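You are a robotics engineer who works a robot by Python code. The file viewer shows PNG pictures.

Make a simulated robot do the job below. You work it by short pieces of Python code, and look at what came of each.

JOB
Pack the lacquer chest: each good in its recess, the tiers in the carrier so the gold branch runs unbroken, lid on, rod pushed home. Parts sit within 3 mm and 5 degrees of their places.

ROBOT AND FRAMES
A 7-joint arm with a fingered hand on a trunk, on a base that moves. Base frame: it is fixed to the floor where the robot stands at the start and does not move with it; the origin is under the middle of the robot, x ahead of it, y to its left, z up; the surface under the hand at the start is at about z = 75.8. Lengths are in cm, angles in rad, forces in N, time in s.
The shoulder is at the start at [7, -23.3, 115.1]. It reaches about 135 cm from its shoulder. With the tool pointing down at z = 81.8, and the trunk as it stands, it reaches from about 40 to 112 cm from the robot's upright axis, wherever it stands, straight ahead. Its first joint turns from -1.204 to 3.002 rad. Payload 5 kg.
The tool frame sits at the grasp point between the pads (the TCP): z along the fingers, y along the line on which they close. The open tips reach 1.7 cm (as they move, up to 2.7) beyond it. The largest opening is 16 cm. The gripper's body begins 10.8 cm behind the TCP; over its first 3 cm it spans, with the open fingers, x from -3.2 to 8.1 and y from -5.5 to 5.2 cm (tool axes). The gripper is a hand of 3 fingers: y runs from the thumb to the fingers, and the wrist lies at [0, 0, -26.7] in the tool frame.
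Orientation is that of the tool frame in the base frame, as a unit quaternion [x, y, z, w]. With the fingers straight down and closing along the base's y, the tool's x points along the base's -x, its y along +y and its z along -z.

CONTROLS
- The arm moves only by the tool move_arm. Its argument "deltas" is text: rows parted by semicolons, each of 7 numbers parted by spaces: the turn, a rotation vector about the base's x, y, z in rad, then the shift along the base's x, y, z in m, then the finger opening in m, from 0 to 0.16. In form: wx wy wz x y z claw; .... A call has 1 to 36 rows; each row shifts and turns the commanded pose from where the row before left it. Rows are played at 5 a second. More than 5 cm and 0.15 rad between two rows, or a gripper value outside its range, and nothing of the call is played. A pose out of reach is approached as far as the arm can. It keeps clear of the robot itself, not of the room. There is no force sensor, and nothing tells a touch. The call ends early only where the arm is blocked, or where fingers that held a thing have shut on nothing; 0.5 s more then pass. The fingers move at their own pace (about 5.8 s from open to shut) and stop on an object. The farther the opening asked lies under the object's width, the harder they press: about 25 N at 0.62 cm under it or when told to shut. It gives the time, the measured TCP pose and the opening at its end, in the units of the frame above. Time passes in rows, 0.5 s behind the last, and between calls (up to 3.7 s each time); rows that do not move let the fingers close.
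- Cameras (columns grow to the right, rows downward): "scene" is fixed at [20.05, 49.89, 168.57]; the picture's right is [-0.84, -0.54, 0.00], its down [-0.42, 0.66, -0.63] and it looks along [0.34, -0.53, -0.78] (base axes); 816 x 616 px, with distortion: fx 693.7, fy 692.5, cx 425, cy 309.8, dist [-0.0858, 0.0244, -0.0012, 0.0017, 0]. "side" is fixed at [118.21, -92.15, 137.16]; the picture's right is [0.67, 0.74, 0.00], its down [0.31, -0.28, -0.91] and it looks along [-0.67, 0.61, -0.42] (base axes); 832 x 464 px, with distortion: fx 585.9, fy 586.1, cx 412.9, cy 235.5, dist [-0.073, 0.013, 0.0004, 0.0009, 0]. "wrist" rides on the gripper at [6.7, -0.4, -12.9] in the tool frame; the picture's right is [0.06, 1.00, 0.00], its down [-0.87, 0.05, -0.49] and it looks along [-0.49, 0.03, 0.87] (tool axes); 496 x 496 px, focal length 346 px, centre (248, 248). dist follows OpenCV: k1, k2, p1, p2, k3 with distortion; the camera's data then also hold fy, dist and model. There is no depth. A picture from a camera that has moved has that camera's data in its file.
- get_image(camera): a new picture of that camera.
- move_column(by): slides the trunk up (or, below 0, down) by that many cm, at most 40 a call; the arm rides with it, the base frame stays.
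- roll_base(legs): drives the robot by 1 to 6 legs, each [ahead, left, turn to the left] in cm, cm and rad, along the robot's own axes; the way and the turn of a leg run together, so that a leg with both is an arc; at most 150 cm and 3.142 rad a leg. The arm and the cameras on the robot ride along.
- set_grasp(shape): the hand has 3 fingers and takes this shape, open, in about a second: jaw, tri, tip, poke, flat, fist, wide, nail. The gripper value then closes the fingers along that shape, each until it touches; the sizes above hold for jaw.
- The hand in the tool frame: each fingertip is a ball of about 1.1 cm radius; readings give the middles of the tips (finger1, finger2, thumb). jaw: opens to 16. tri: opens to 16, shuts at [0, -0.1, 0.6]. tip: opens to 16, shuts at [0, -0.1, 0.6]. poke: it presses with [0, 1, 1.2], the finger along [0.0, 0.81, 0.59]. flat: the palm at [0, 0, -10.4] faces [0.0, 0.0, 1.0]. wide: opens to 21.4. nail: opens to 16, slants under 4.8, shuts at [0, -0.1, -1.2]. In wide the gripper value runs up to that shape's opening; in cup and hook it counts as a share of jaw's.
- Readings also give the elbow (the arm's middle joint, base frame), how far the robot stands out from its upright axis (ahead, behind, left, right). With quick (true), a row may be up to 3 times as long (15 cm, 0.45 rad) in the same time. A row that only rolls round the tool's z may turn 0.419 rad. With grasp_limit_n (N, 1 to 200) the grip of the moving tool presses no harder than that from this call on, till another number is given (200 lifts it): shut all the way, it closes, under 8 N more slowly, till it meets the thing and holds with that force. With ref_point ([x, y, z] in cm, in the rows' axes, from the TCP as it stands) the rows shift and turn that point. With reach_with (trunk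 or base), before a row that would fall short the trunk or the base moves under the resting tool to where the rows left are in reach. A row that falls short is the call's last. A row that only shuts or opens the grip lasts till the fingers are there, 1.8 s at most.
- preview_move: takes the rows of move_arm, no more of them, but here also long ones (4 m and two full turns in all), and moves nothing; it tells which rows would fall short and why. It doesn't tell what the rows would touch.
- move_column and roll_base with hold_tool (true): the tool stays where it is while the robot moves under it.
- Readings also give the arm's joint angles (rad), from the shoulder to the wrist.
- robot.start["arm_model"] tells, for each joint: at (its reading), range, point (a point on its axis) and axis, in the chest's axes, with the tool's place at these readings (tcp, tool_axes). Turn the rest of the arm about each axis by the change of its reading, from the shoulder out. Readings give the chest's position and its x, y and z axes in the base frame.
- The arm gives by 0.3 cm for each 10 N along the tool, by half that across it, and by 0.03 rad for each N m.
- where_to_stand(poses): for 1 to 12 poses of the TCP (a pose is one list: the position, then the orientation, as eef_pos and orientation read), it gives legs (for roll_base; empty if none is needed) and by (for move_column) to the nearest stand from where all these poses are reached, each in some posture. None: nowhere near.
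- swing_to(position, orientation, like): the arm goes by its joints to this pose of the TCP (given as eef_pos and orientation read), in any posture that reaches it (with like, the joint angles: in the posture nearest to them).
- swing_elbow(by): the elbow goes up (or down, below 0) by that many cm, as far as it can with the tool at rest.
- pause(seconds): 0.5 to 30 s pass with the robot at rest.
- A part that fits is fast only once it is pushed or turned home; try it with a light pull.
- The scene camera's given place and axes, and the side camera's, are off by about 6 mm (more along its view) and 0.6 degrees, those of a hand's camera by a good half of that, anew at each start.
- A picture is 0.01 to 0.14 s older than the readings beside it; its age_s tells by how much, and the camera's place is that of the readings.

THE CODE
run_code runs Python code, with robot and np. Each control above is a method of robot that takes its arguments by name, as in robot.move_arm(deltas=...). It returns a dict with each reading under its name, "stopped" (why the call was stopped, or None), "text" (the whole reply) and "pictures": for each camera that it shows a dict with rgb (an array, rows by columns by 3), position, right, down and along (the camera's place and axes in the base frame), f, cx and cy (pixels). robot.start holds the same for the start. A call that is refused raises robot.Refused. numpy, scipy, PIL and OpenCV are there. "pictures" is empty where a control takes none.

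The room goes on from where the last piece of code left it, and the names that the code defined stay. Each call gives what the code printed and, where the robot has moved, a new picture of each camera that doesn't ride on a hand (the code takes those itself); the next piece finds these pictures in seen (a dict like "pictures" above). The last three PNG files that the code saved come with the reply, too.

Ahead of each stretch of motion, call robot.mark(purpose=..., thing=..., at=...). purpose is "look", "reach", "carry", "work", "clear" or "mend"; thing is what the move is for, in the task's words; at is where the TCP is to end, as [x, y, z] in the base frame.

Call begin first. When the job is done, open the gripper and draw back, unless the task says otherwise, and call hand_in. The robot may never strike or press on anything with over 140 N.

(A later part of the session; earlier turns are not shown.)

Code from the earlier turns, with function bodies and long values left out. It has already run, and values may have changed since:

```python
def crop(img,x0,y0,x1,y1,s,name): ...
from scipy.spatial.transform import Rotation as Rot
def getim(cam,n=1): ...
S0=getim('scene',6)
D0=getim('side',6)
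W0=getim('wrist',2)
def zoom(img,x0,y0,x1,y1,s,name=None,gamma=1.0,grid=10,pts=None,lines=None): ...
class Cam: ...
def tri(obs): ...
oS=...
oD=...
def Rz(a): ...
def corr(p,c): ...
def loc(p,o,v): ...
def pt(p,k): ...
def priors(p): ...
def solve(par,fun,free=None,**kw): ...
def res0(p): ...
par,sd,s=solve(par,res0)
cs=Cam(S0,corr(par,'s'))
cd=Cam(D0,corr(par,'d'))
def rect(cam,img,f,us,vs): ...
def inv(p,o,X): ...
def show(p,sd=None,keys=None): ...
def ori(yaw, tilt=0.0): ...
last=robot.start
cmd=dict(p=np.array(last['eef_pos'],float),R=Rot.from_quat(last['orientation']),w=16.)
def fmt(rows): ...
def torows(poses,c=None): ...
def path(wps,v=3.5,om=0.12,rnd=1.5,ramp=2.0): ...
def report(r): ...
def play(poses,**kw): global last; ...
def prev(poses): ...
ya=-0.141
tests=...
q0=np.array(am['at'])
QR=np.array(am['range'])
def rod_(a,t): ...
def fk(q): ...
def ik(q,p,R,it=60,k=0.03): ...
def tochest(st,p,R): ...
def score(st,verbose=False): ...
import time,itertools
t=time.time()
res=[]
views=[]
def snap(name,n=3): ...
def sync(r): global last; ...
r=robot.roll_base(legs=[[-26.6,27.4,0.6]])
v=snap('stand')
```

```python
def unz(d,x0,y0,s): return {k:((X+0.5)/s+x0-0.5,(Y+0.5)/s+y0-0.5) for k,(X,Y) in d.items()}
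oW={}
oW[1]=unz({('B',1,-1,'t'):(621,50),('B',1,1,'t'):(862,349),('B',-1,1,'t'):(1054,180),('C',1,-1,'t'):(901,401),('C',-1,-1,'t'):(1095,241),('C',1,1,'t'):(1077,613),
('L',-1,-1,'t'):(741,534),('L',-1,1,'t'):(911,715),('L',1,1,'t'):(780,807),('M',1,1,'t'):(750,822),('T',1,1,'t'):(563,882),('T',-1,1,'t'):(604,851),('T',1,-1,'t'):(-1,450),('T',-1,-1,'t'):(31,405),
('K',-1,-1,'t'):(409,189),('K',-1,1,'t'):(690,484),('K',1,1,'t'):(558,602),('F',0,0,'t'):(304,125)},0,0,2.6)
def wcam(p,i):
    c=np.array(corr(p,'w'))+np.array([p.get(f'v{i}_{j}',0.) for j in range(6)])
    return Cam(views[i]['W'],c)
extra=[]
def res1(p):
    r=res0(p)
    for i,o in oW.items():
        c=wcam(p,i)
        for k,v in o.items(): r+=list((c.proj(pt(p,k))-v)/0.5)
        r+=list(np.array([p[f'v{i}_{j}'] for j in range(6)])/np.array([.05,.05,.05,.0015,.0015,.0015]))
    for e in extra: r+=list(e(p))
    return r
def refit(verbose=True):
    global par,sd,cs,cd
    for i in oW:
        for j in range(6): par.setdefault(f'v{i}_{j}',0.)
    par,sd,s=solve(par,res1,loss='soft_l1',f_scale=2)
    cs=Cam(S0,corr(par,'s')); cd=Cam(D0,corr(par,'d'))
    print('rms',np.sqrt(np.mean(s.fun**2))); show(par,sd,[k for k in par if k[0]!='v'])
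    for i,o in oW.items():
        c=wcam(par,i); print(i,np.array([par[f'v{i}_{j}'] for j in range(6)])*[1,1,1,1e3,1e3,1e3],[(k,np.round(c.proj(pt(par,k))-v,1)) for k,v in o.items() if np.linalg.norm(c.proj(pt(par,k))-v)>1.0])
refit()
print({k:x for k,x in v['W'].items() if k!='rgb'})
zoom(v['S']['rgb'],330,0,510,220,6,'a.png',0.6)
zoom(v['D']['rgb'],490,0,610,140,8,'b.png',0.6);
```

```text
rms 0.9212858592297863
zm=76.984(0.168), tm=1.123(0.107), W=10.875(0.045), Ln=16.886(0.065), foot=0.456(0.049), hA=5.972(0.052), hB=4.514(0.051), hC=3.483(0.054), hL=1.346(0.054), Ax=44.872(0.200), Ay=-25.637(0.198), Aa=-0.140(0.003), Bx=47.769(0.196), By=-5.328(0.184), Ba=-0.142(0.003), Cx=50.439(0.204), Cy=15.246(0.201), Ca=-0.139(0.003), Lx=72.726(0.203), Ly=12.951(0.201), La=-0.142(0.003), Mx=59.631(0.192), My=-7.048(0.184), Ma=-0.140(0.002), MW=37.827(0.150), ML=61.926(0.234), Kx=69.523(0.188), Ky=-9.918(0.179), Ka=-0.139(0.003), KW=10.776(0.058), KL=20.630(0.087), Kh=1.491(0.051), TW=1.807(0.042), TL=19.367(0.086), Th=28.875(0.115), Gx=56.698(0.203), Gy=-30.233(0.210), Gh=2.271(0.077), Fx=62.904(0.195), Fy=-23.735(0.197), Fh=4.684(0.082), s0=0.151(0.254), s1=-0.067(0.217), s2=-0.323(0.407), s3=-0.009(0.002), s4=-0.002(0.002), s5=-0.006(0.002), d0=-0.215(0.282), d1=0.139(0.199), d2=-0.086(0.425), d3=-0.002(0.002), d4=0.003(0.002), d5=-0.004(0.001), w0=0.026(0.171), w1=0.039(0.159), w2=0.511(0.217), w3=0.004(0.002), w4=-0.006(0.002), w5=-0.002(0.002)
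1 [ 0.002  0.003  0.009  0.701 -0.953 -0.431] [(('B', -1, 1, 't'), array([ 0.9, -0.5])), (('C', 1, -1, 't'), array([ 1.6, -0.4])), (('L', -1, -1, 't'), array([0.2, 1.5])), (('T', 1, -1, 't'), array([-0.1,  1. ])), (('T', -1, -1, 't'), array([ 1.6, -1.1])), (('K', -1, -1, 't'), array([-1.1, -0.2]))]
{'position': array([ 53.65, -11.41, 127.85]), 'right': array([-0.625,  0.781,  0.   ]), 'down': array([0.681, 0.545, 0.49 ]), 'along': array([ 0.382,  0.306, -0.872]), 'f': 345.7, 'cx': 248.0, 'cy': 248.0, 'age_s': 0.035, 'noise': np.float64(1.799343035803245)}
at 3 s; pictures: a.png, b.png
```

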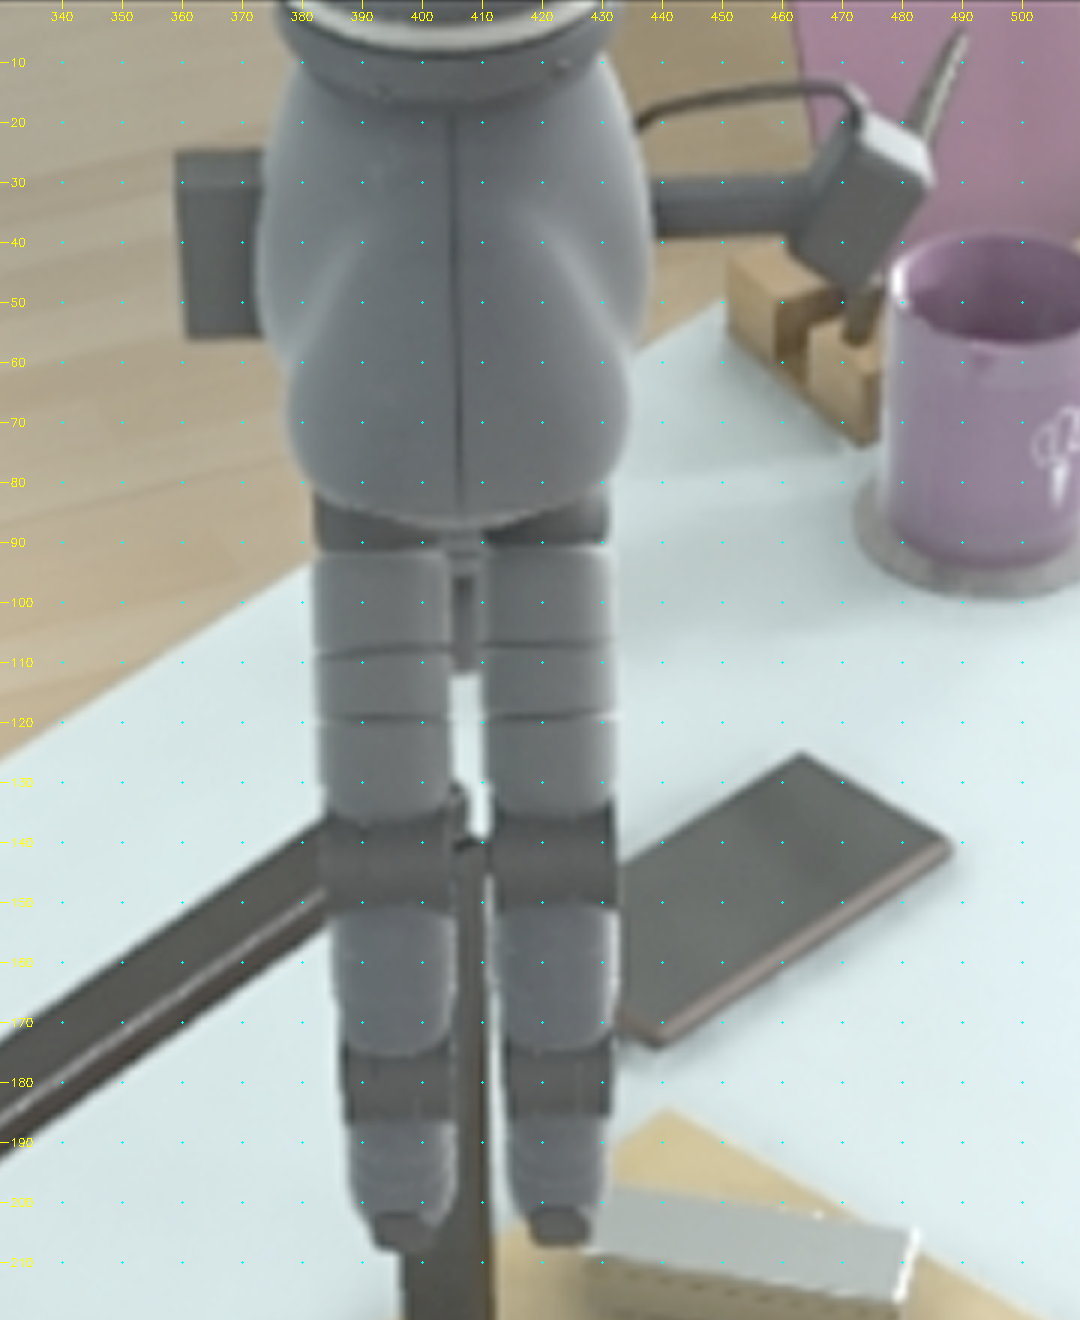

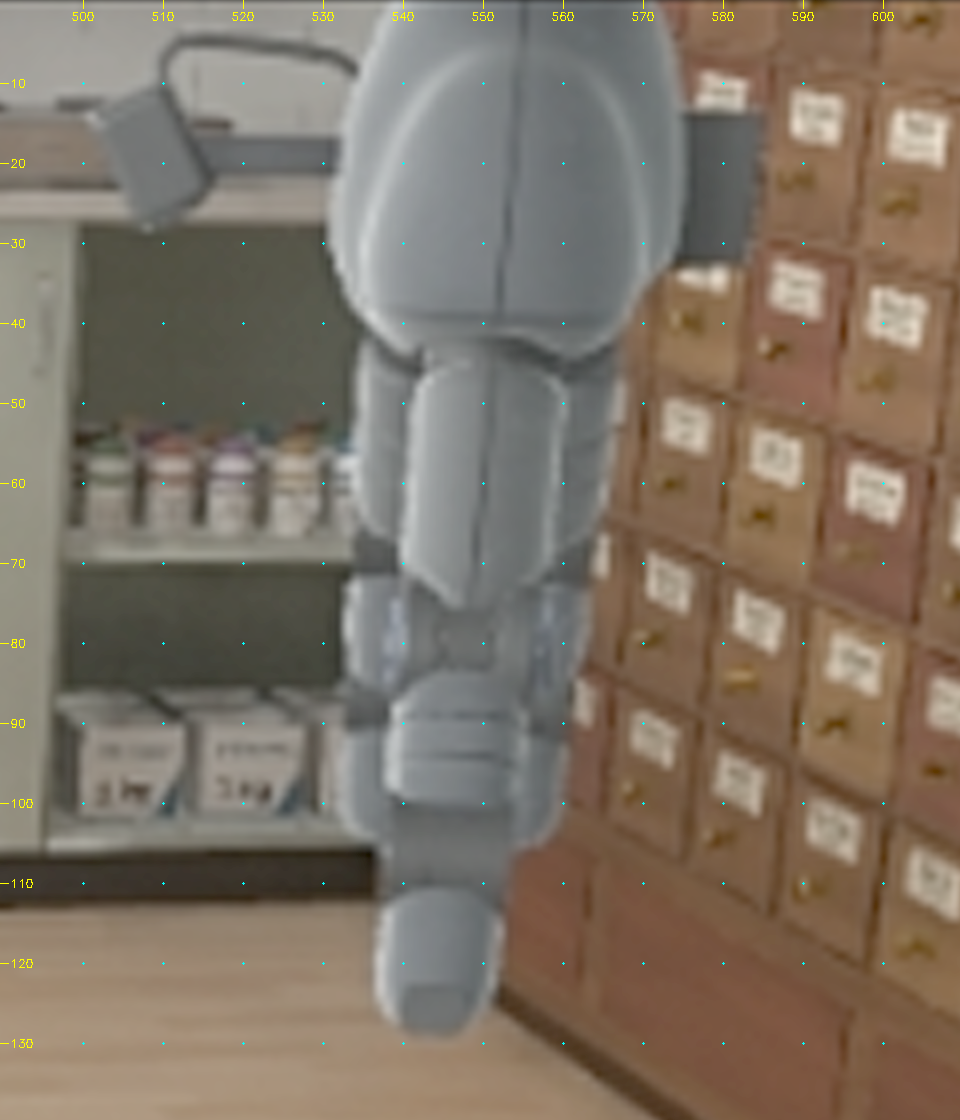

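```python
def tool(i):
    r=views[i]['read']; return np.array(r['eef_pos'],float),Rot.from_quat(r['orientation'])
tipobs=[(1,'s',[-1.52,9.02,.62],(396.6,198.0),(.6,1.2)),(1,'s',[1.5,9.02,.62],(422.6,197.6),(.6,1.2)),(1,'d',[-.05,-9.12,.54],(544.2,121.7),(.6,.8)),
(0,'d',[-.05,-9.12,.54],(66.8,237.2),(1,1.2)),(0,'d',[-1.52,9.02,.62],(249.3,195.7),(.8,.8))]
def e_tips(p):
    C={'s':Cam(S0,corr(p,'s')),'d':Cam(D0,corr(p,'d'))}; r=[]
    for i,c,t,uv,sg in tipobs:
        P,R=tool(i); r+=list((C[c].proj(P+R.apply(t))-uv)/sg)
    return r
print(np.array(e_tips(par)))
extra.append(e_tips); refit(); print(np.array(e_tips(par)))
def seq(keys):
    o=[]
    for k in keys:
        p,R=tests[k]; o+=[(np.array(p)+[0,0,8],R,8),(p,R,8),(np.array(p)+[0,0,8],R,8)]
    return o
prev(seq(['tin','Cin','tin','Ain','bar','Bin','Bg']));
prev(seq(['Bg','K1','Ag','K1','Cg','K3']));
prev(seq(['Cg','L','K3','rod','rodin']));
```

```text
[ 2.576  0.249  2.796 -0.058 -1.034 -0.352  1.119  1.062  0.56   0.749]
rms 0.9091710446464623
zm=77.014(0.100), tm=1.140(0.101), W=10.857(0.029), Ln=16.856(0.037), foot=0.459(0.049), hA=5.957(0.048), hB=4.509(0.049), hC=3.486(0.053), hL=1.348(0.053), Ax=44.806(0.094), Ay=-25.689(0.092), Aa=-0.138(0.003), Bx=47.659(0.090), By=-5.409(0.102), Ba=-0.140(0.003), Cx=50.289(0.104), Cy=15.134(0.124), Ca=-0.137(0.003), Lx=72.542(0.093), Ly=12.880(0.133), La=-0.140(0.003), Mx=59.508(0.087), My=-7.108(0.104), Ma=-0.138(0.002), MW=37.765(0.088), ML=61.816(0.120), Kx=69.390(0.077), Ky=-9.959(0.098), Ka=-0.137(0.002), KW=10.759(0.047), KL=20.596(0.057), Kh=1.489(0.051), TW=1.804(0.041), TL=19.334(0.058), Th=28.825(0.072), Gx=56.623(0.109), Gy=-30.260(0.107), Gh=2.264(0.076), Fx=62.802(0.096), Fy=-23.762(0.100), Fh=4.672(0.081), s0=0.430(0.148), s1=-0.072(0.161), s2=-0.160(0.229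), s3=-0.009(0.002), s4=-0.004(0.001), s5=-0.007(0.002), d0=-0.123(0.184), d1=0.209(0.118), d2=0.110(0.158), d3=-0.002(0.001), d4=0.002(0.002), d5=-0.005(0.001), w0=0.035(0.123), w1=-0.075(0.091), w2=0.499(0.108), w3=0.004(0.002), w4=-0.005(0.002), w5=-0.003(0.002)
1 [ 0.002 -0.005  0.009  0.732 -0.855 -0.612] [(('B', -1, 1, 't'), array([ 0.9, -0.5])), (('C', 1, -1, 't'), array([ 1.7, -0.4])), (('L', -1, -1, 't'), array([0.2, 1.5])), (('T', -1, -1, 't'), array([ 1.6, -1.1])), (('K', -1, -1, 't'), array([-1.2, -0.2]))]
[ 0.198  0.08   0.506 -0.206  0.226 -0.555  0.157  0.544  0.191  0.173]
every row is in reach
fingertips at the last pose, as now bent (base frame): [[44.0, 4.5, 87.6], [46.9, 4.1, 88.5], [42.9, -13.7, 88.1]]
every row is in reach
fingertips at the last pose, as now bent (base frame): [[65.5, 0.0, 103.3], [68.4, -0.5, 103.7], [64.4, -18.3, 103.6]]
every row is in reach
fingertips at the last pose, as now bent (base frame): [[56.2, -39.6, 104.0], [56.6, -36.7, 104.0], [74.5, -40.7, 104.1]]
at 3 s; pictures: scene, side
```

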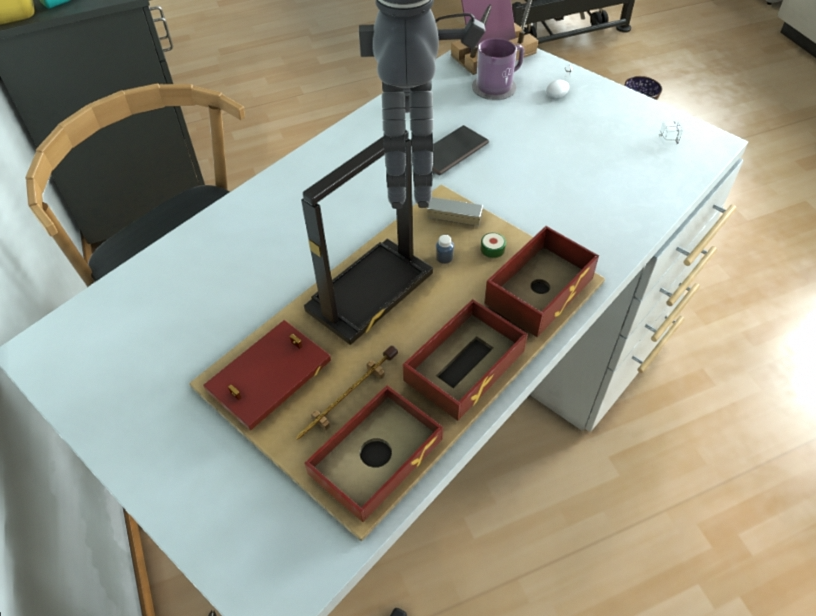

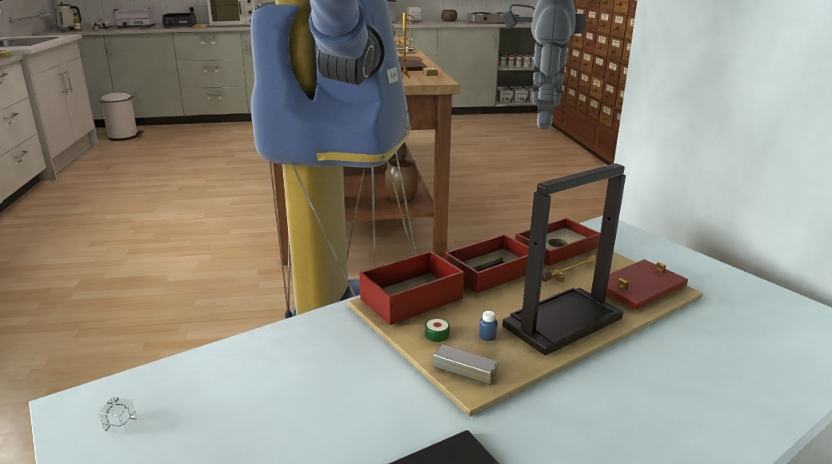

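```python
ya=-0.138
robot.mark(purpose='reach',thing='green tin (good)',at=[56.6,-30.3,79.4])
play(path([([54,-25,106],ori(0.1),11.5),([55.5,-30.1,88],ori(ya),7.0)],v=3.5))
v=snap('over tin')
zoom(v['W']['rgb'],0,0,496,496,2.6,'a.png',0.75,50);
```

```text
t 7.5 stopped None pos [ 55.5  -30.14  88.19] err [ 0.   -0.04  0.19] rot err [-0.    -0.004  0.006] w 7.06 
 tips [[1.49, 4.51, 0.61], [-1.51, 4.57, 0.63], [0.01, -4.75, 0.41]] q [0.127, 2.058, -0.593, 1.628, -1.093, 0.449, 0.737] elbow [14.39, -37.48, 139.97] base [-33.62, 18.75, 0.606]
at 8 s; pictures: scene, side, a.png
```

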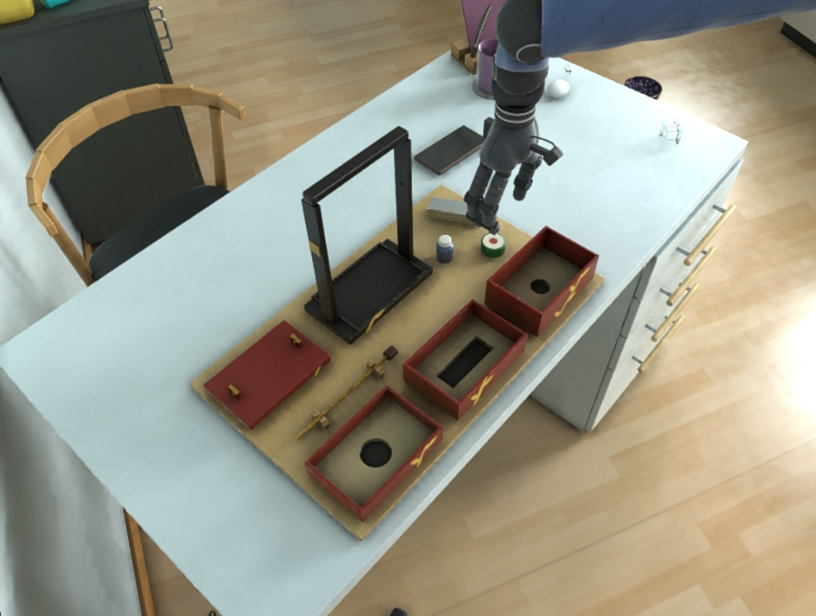

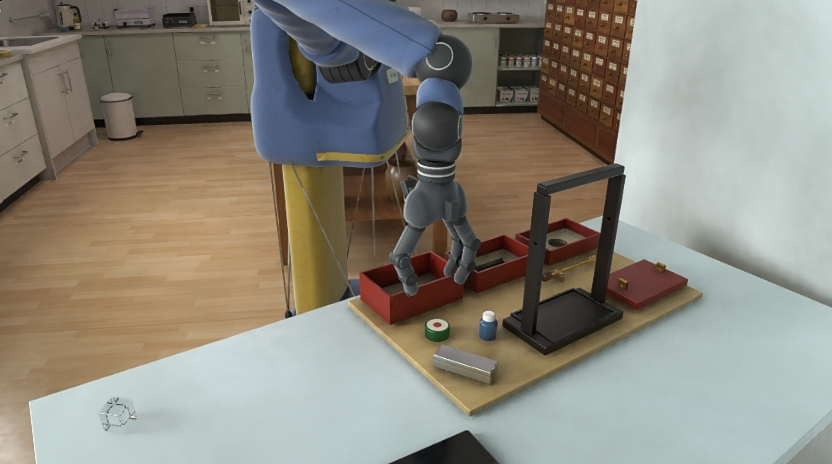

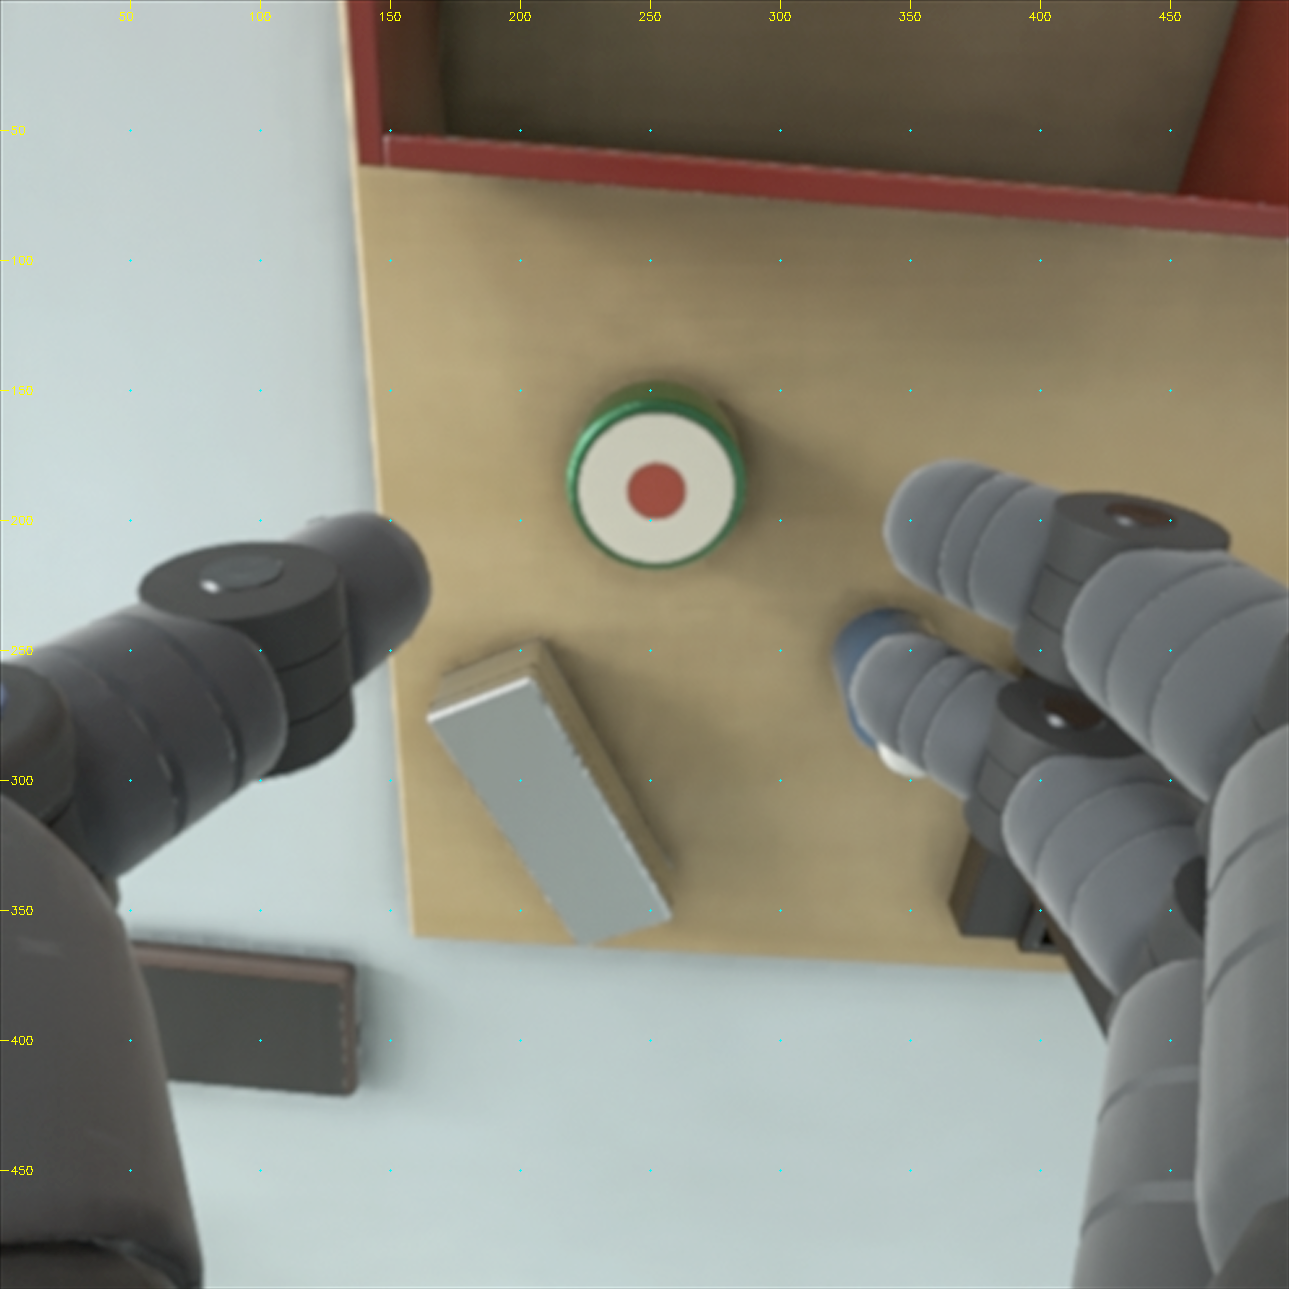

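```python
def camR(W):
    R=np.array([W['right'],W['down'],W['along']],float).T; U,_,Vt=np.linalg.svd(R); return U@Vt
for v_ in views:
    R=Rot.from_quat(v_['read']['orientation']); print(R.inv().apply(v_['W']['position']-np.array(v_['read']['eef_pos'])),(R.inv()*Rot.from_matrix(camR(v_['W']))).as_rotvec()*1000)
r=robot.get_image(camera='wrist'); print(r['text'],r.keys())
_pt0=pt
def pt(p,k):
    o,sx,sy,l=k
    if o=='H': return loc(p,o,[sx*p['HW']/2,sy*p['HL']/2,p['Hh'] if l=='t' else 0])
    if o=='rB': return loc(p,'B',[sx*p['rW']/2,sy*p['rL']/2,p['ins']])
    if o in('rA','rC'): return loc(p,o[1],[0,0,p['ins']])
    return _pt0(p,k)
par.update(Hx=66.8,Hy=-33.8,Ha=-1.218,HW=3.1,HL=9.8,Hh=2.6,rW=3.5,rL=10.1,ins=1.65)
oS.update({('H',1,-1,'t'):(483,204.3),('H',-1,-1,'t'):(480.2,216.4),('H',-1,1,'t'):(426.5,208.3),('H',1,1,'t'):(430.8,196.5),
('rB',1,-1,'t'):(476,335.5),('rB',-1,-1,'t'):(493.6,347),('rB',-1,1,'t'):(453,388),('rB',1,1,'t'):(435.5,375.4),('rA',0,0,'t'):(540,286),('rC',0,0,'t'):(375.6,452.4)})
oD.update({('H',1,-1,'t'):(433,354),('H',-1,-1,'t'):(442,343.7),('H',-1,1,'t'):(497.8,360.5),('H',1,1,'t'):(490.5,371.8),('H',1,1,'b'):(490,384),('H',1,-1,'b'):(433.3,365.8),('rB',-1,1,'t'):(502.5,257),('rC',0,0,'t'):(557.3,242.3)})
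oW[1].update(unz({('rB',1,-1,'t'):(734,55),('rB',1,1,'t'):(865,235),('rB',-1,1,'t'):(926,179),('rC',0,0,'t'):(1068,432.5),('H',-1,1,'t'):(110,180),('H',1,1,'t'):(34,154)},0,0,2.6))
oW[2]=unz({('H',1,-1,'t'):(427,716),('H',-1,-1,'t'):(531,676),('H',-1,1,'t'):(672,916),('H',1,1,'t'):(585,947),('H',-1,-1,'b'):(540,638),('H',1,-1,'b'):(444,674),
('G',0,0,'t'):(656.5,491),('A',1,-1,'t'):(359,164),('M',1,-1,'t'):(413,937),('K',1,-1,'t'):(961,935)},0,0,2.6)
refit()
c=wcam(par,2); P,R=tool(2)
sil={0:[(884,530),(890,500),(905,477),(930,464),(890,560),(905,580)],1:[(851,690),(857,662),(875,641),(900,633),(858,717),(875,738)],2:[(431,583),(424,550),(405,524),(380,513),(425,615),(408,642)]}
for j in sil:
    T=P+R.apply(views[2]['read']['fingertips'][j])
    print([round(np.linalg.norm(np.cross(c.ray((np.array(u)+.5)/2.6-.5),T-c.pos)),2) for u in sil[j]])
print('tin r',[np.linalg.norm(np.cross(c.ray((np.array(u)+.5)/2.6-.5),loc(par,'G',[0,0,2])-c.pos)) for u in [(566,485),(747,485)]])
```

```text
[  6.855  -0.474 -12.956] [-413.64  -387.001 1470.01 ]
[  6.689  -0.643 -12.845] [-412.118 -388.782 1470.851]
[  6.661  -0.576 -12.927] [-410.342 -385.802 1473.973]
taken dict_keys(['stopped', 'text', 'taken', 'pictures'])
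rms 0.9164031179394381
zm=77.112(0.088), tm=1.267(0.094), W=10.844(0.027), Ln=16.836(0.034), foot=0.405(0.045), hA=5.942(0.047), hB=4.512(0.048), hC=3.498(0.051), hL=1.345(0.053), Ax=44.786(0.069), Ay=-25.644(0.069), Aa=-0.140(0.003), Bx=47.654(0.071), By=-5.379(0.076), Ba=-0.142(0.003), Cx=50.300(0.088), Cy=15.131(0.096), Ca=-0.139(0.003), Lx=72.549(0.082), Ly=12.856(0.110), La=-0.141(0.003), Mx=59.481(0.072), My=-7.082(0.082), Ma=-0.139(0.002), MW=37.706(0.083), ML=61.729(0.108), Kx=69.375(0.064), Ky=-9.957(0.078), Ka=-0.138(0.002), KW=10.782(0.045), KL=20.561(0.051), Kh=1.447(0.044), TW=1.801(0.041), TL=19.324(0.052), Th=28.742(0.060), Gx=56.562(0.075), Gy=-30.193(0.070), Gh=2.177(0.069), Fx=62.772(0.082), Fy=-23.754(0.083), Fh=4.600(0.076), s0=0.390(0.139), s1=-0.159(0.148), s2=-0.075(0.192), s3=-0.010(0.001), s4=-0.003(0.001), s5=-0.006(0.002), d0=-0.191(0.175), d1=0.269(0.112), d2=0.173(0.151), d3=-0.001(0.001), d4=0.003(0.002), d5=-0.004(0.001), w0=0.065(0.085), w1=-0.057(0.078), w2=0.517(0.086), w3=0.005(0.002), w4=-0.006(0.002), w5=-0.003(0.002), Hx=66.788(0.076), Hy=-33.803(0.066), Ha=-1.218(0.004), HW=3.284(0.033), HL=9.959(0.037), Hh=2.439(0.040), rW=3.532(0.049), rL=10.131(0.056), ins=1.583(0.056)
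1 [ 0.011 -0.001 -0.011  0.377 -0.422  0.043] [(('B', -1, 1, 't'), array([ 1. , -0.4])), (('C', 1, -1, 't'), array([ 1.8, -0.4])), (('L', -1, -1, 't'), array([0.2, 1.7])), (('T', 1, -1, 't'), array([-0.1,  1.1])), (('T', -1, -1, 't'), array([ 1.6, -1.1])), (('K', -1, -1, 't'), array([-1., -0.]))]
2 [-0.007 -0.003  0.02   0.454 -0.548 -0.602] [(('H', -1, 1, 't'), array([0.9, 0.5])), (('H', -1, -1, 'b'), array([-0. , -1.4]))]
[np.float64(1.06), np.float64(1.11), np.float64(1.16), np.float64(1.14), np.float64(1.04), np.float64(1.02)]
[np.float64(1.12), np.float64(1.17), np.float64(1.19), np.float64(1.13), np.float64(1.06), np.float64(1.01)]
[np.float64(1.12), np.float64(1.21), np.float64(1.29), np.float64(1.28), np.float64(1.09), np.float64(1.11)]
tin r [np.float64(2.2484552268465845), np.float64(2.250026031423797)]
at 8 s; pictures: none, as the robot has not moved
```

```python
Rct=camR(dict(right=[0.063,0.998,0],along=[-0.4895,0.031,0.8715],down=np.cross([-0.4895,0.031,0.8715],[0.063,0.998,0]))); pct=np.array([6.72,-0.43,-12.91])
def toolW(W):
    R=Rot.from_matrix(camR(W)@Rct.T); return np.array(W['position'])-R.apply(pct),R
for i,v_ in enumerate(views):
    P,R=toolW(v_['W']); print(P,tool(i)[0],v_['cmd']['p'],(R*v_['cmd']['R'].inv()).as_rotvec(),(tool(i)[1]*v_['cmd']['R'].inv()).as_rotvec())
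def hold(w,n=1): return [(cmd['p'],cmd['R'],w)]*n
Rg=ori(ya)
pg=loc(par,'G',[0,0,2.17])-Rg.apply([0,0.15,0])-[0,-0.05,0.15]
robot.mark(purpose='reach',thing='green tin (good)',at=list(map(float,pg)))
ps=path([(pg+[0,0,3.5],Rg,6.2),(pg,Rg,5.8,1.5)],v=2.5)
play(ps+[(pg,Rg,3.2)]*2,grasp_limit_n=10)
v=snap('tin gripped'); print(toolW(v['W'])[0])
zoom(v['W']['rgb'],0,0,496,496,2.6,'a.png',0.75,50);
zoom(v['D']['rgb'],380,240,520,360,8,'b.png',0.7);
```

```text
[ 60.859 -74.585 114.885] [ 60.96 -74.56 114.82] [ 60.96 -74.56 114.82] [ 0.001 -0.003  0.002] [0. 0. 0.]
[ 58.895  -7.207 114.934] [ 58.71  -7.06 114.98] [ 58.71  -7.06 114.98] [ 0.001 -0.003  0.   ] [0. 0. 0.]
[ 55.533 -30.304  88.204] [ 55.5  -30.14  88.19] [ 55.5 -30.1  88. ] [-0.    -0.004  0.004] [-0.    -0.004  0.006]
t 10.5 stopped None pos [ 56.31 -30.21  79.32] err [-0.232  0.082  0.188] rot err [-0.    -0.002  0.006] w 3.56 
 tips [[1.57, 2.66, 0.57], [-1.5, 2.8, 0.56], [-0.04, -2.98, 0.51]] q [0.073, 1.951, -0.599, 1.593, -1.04, 0.36, 0.738] elbow [17.04, -38.66, 134.06] base [-33.62, 18.75, 0.606]
[ 56.386 -30.43   79.46 ]
at 11 s; pictures: scene, side, a.png, b.png
```

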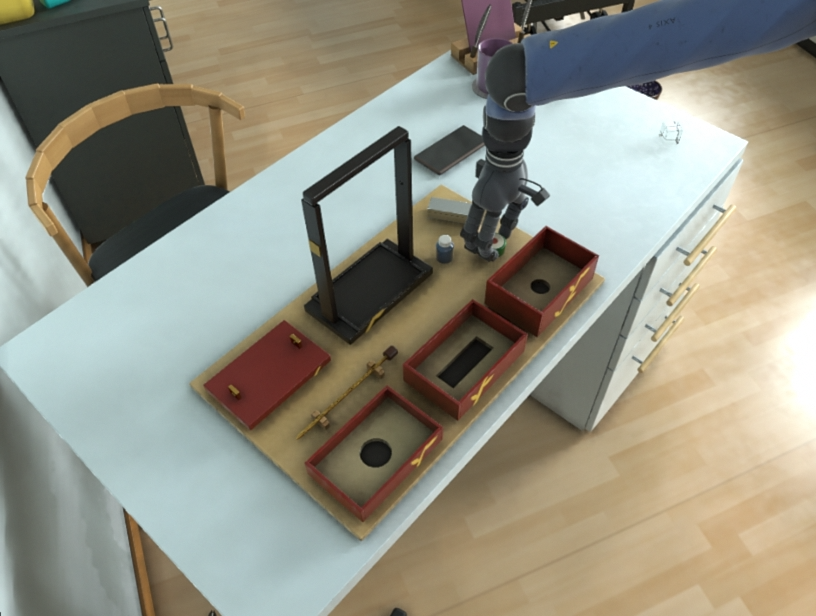

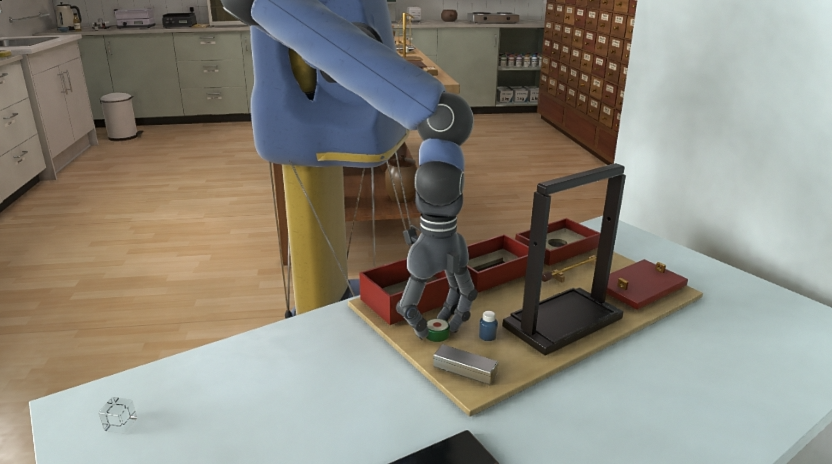

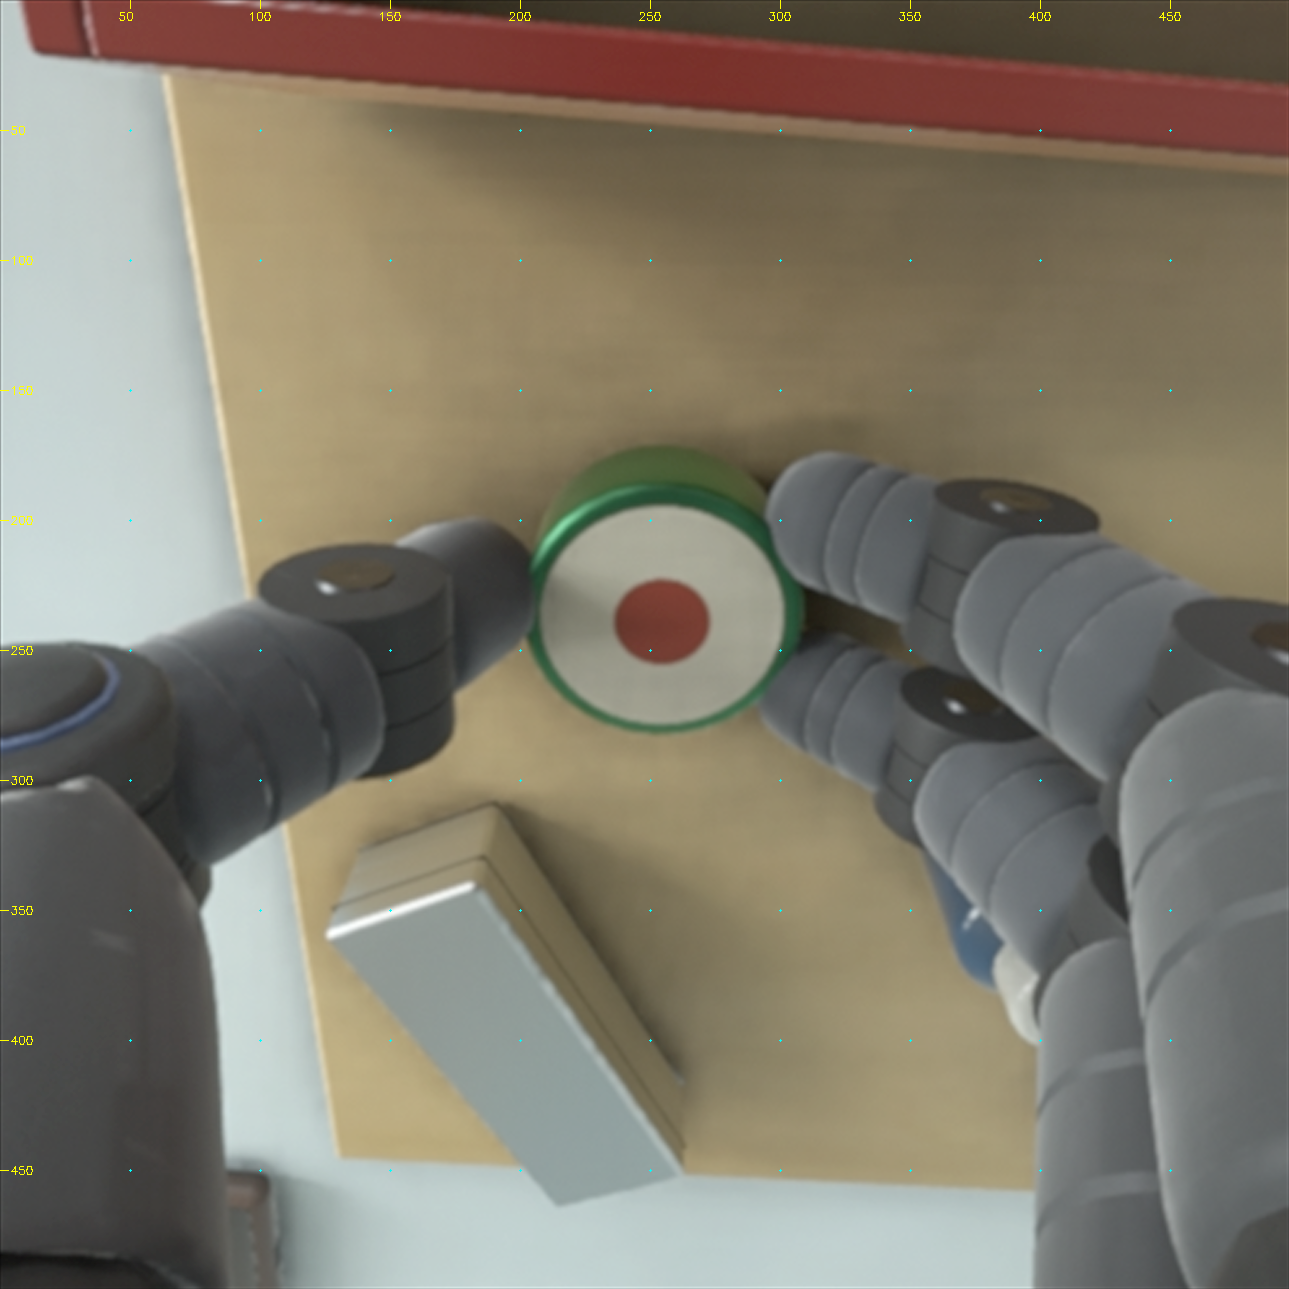

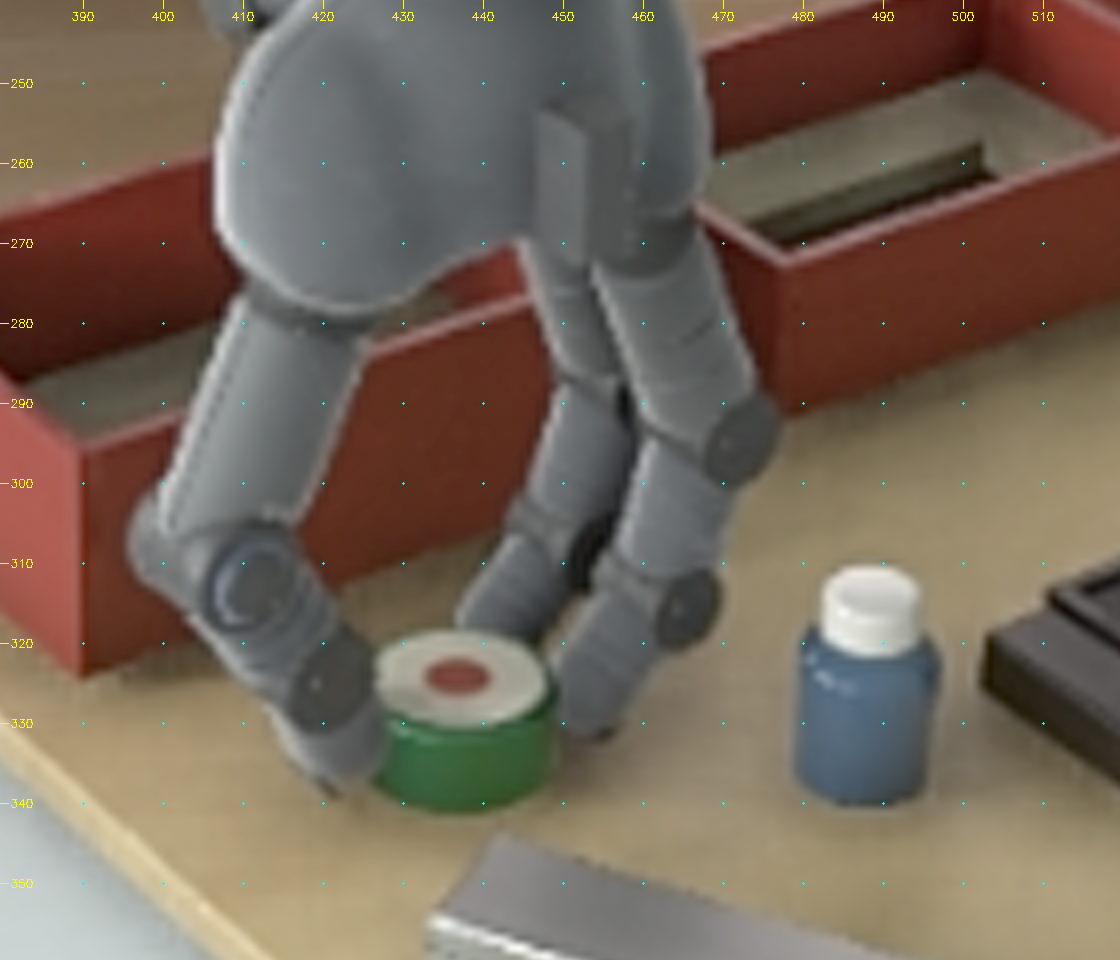

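```python
pC=loc(par,'C',[0,0,1.6+1.3+2.25])-Rg.apply([0,0.12,0])-[0,0,0.2]
robot.mark(purpose='carry',thing='green tin (good)',at=list(map(float,pC-[0,0,1.8])))
p0=cmd['p']
play(path([(p0+[0,0,5],Rg,3.2,2),(p0+[-0.5,6,8],Rg,3.2),(pC+[0.5,-5,5.5],Rg,3.2),(pC+[0,0,3],Rg,3.2,2.5),(pC,Rg,3.2,1.3)],v=3.8))
v=snap('tin over C'); print(toolW(v['W'])[0])
zoom(v['W']['rgb'],0,0,496,496,2.6,'a.png',0.75,50);
```

```text
t 15.0 stopped None pos [50.15 15.09 82.19] err [-0.134  0.078  0.128] rot err [-0.002 -0.002  0.006] w 3.5 
 tips [[1.57, 2.66, 0.57], [-1.51, 2.99, 0.67], [-0.04, -2.98, 0.51]] q [-0.684, 2.239, 0.332, 1.955, -0.96, 0.293, 1.562] elbow [30.93, -16.93, 140.81] base [-33.62, 18.75, 0.606]
[50.144 14.935 82.204]
at 15 s; pictures: scene, side, a.png
```

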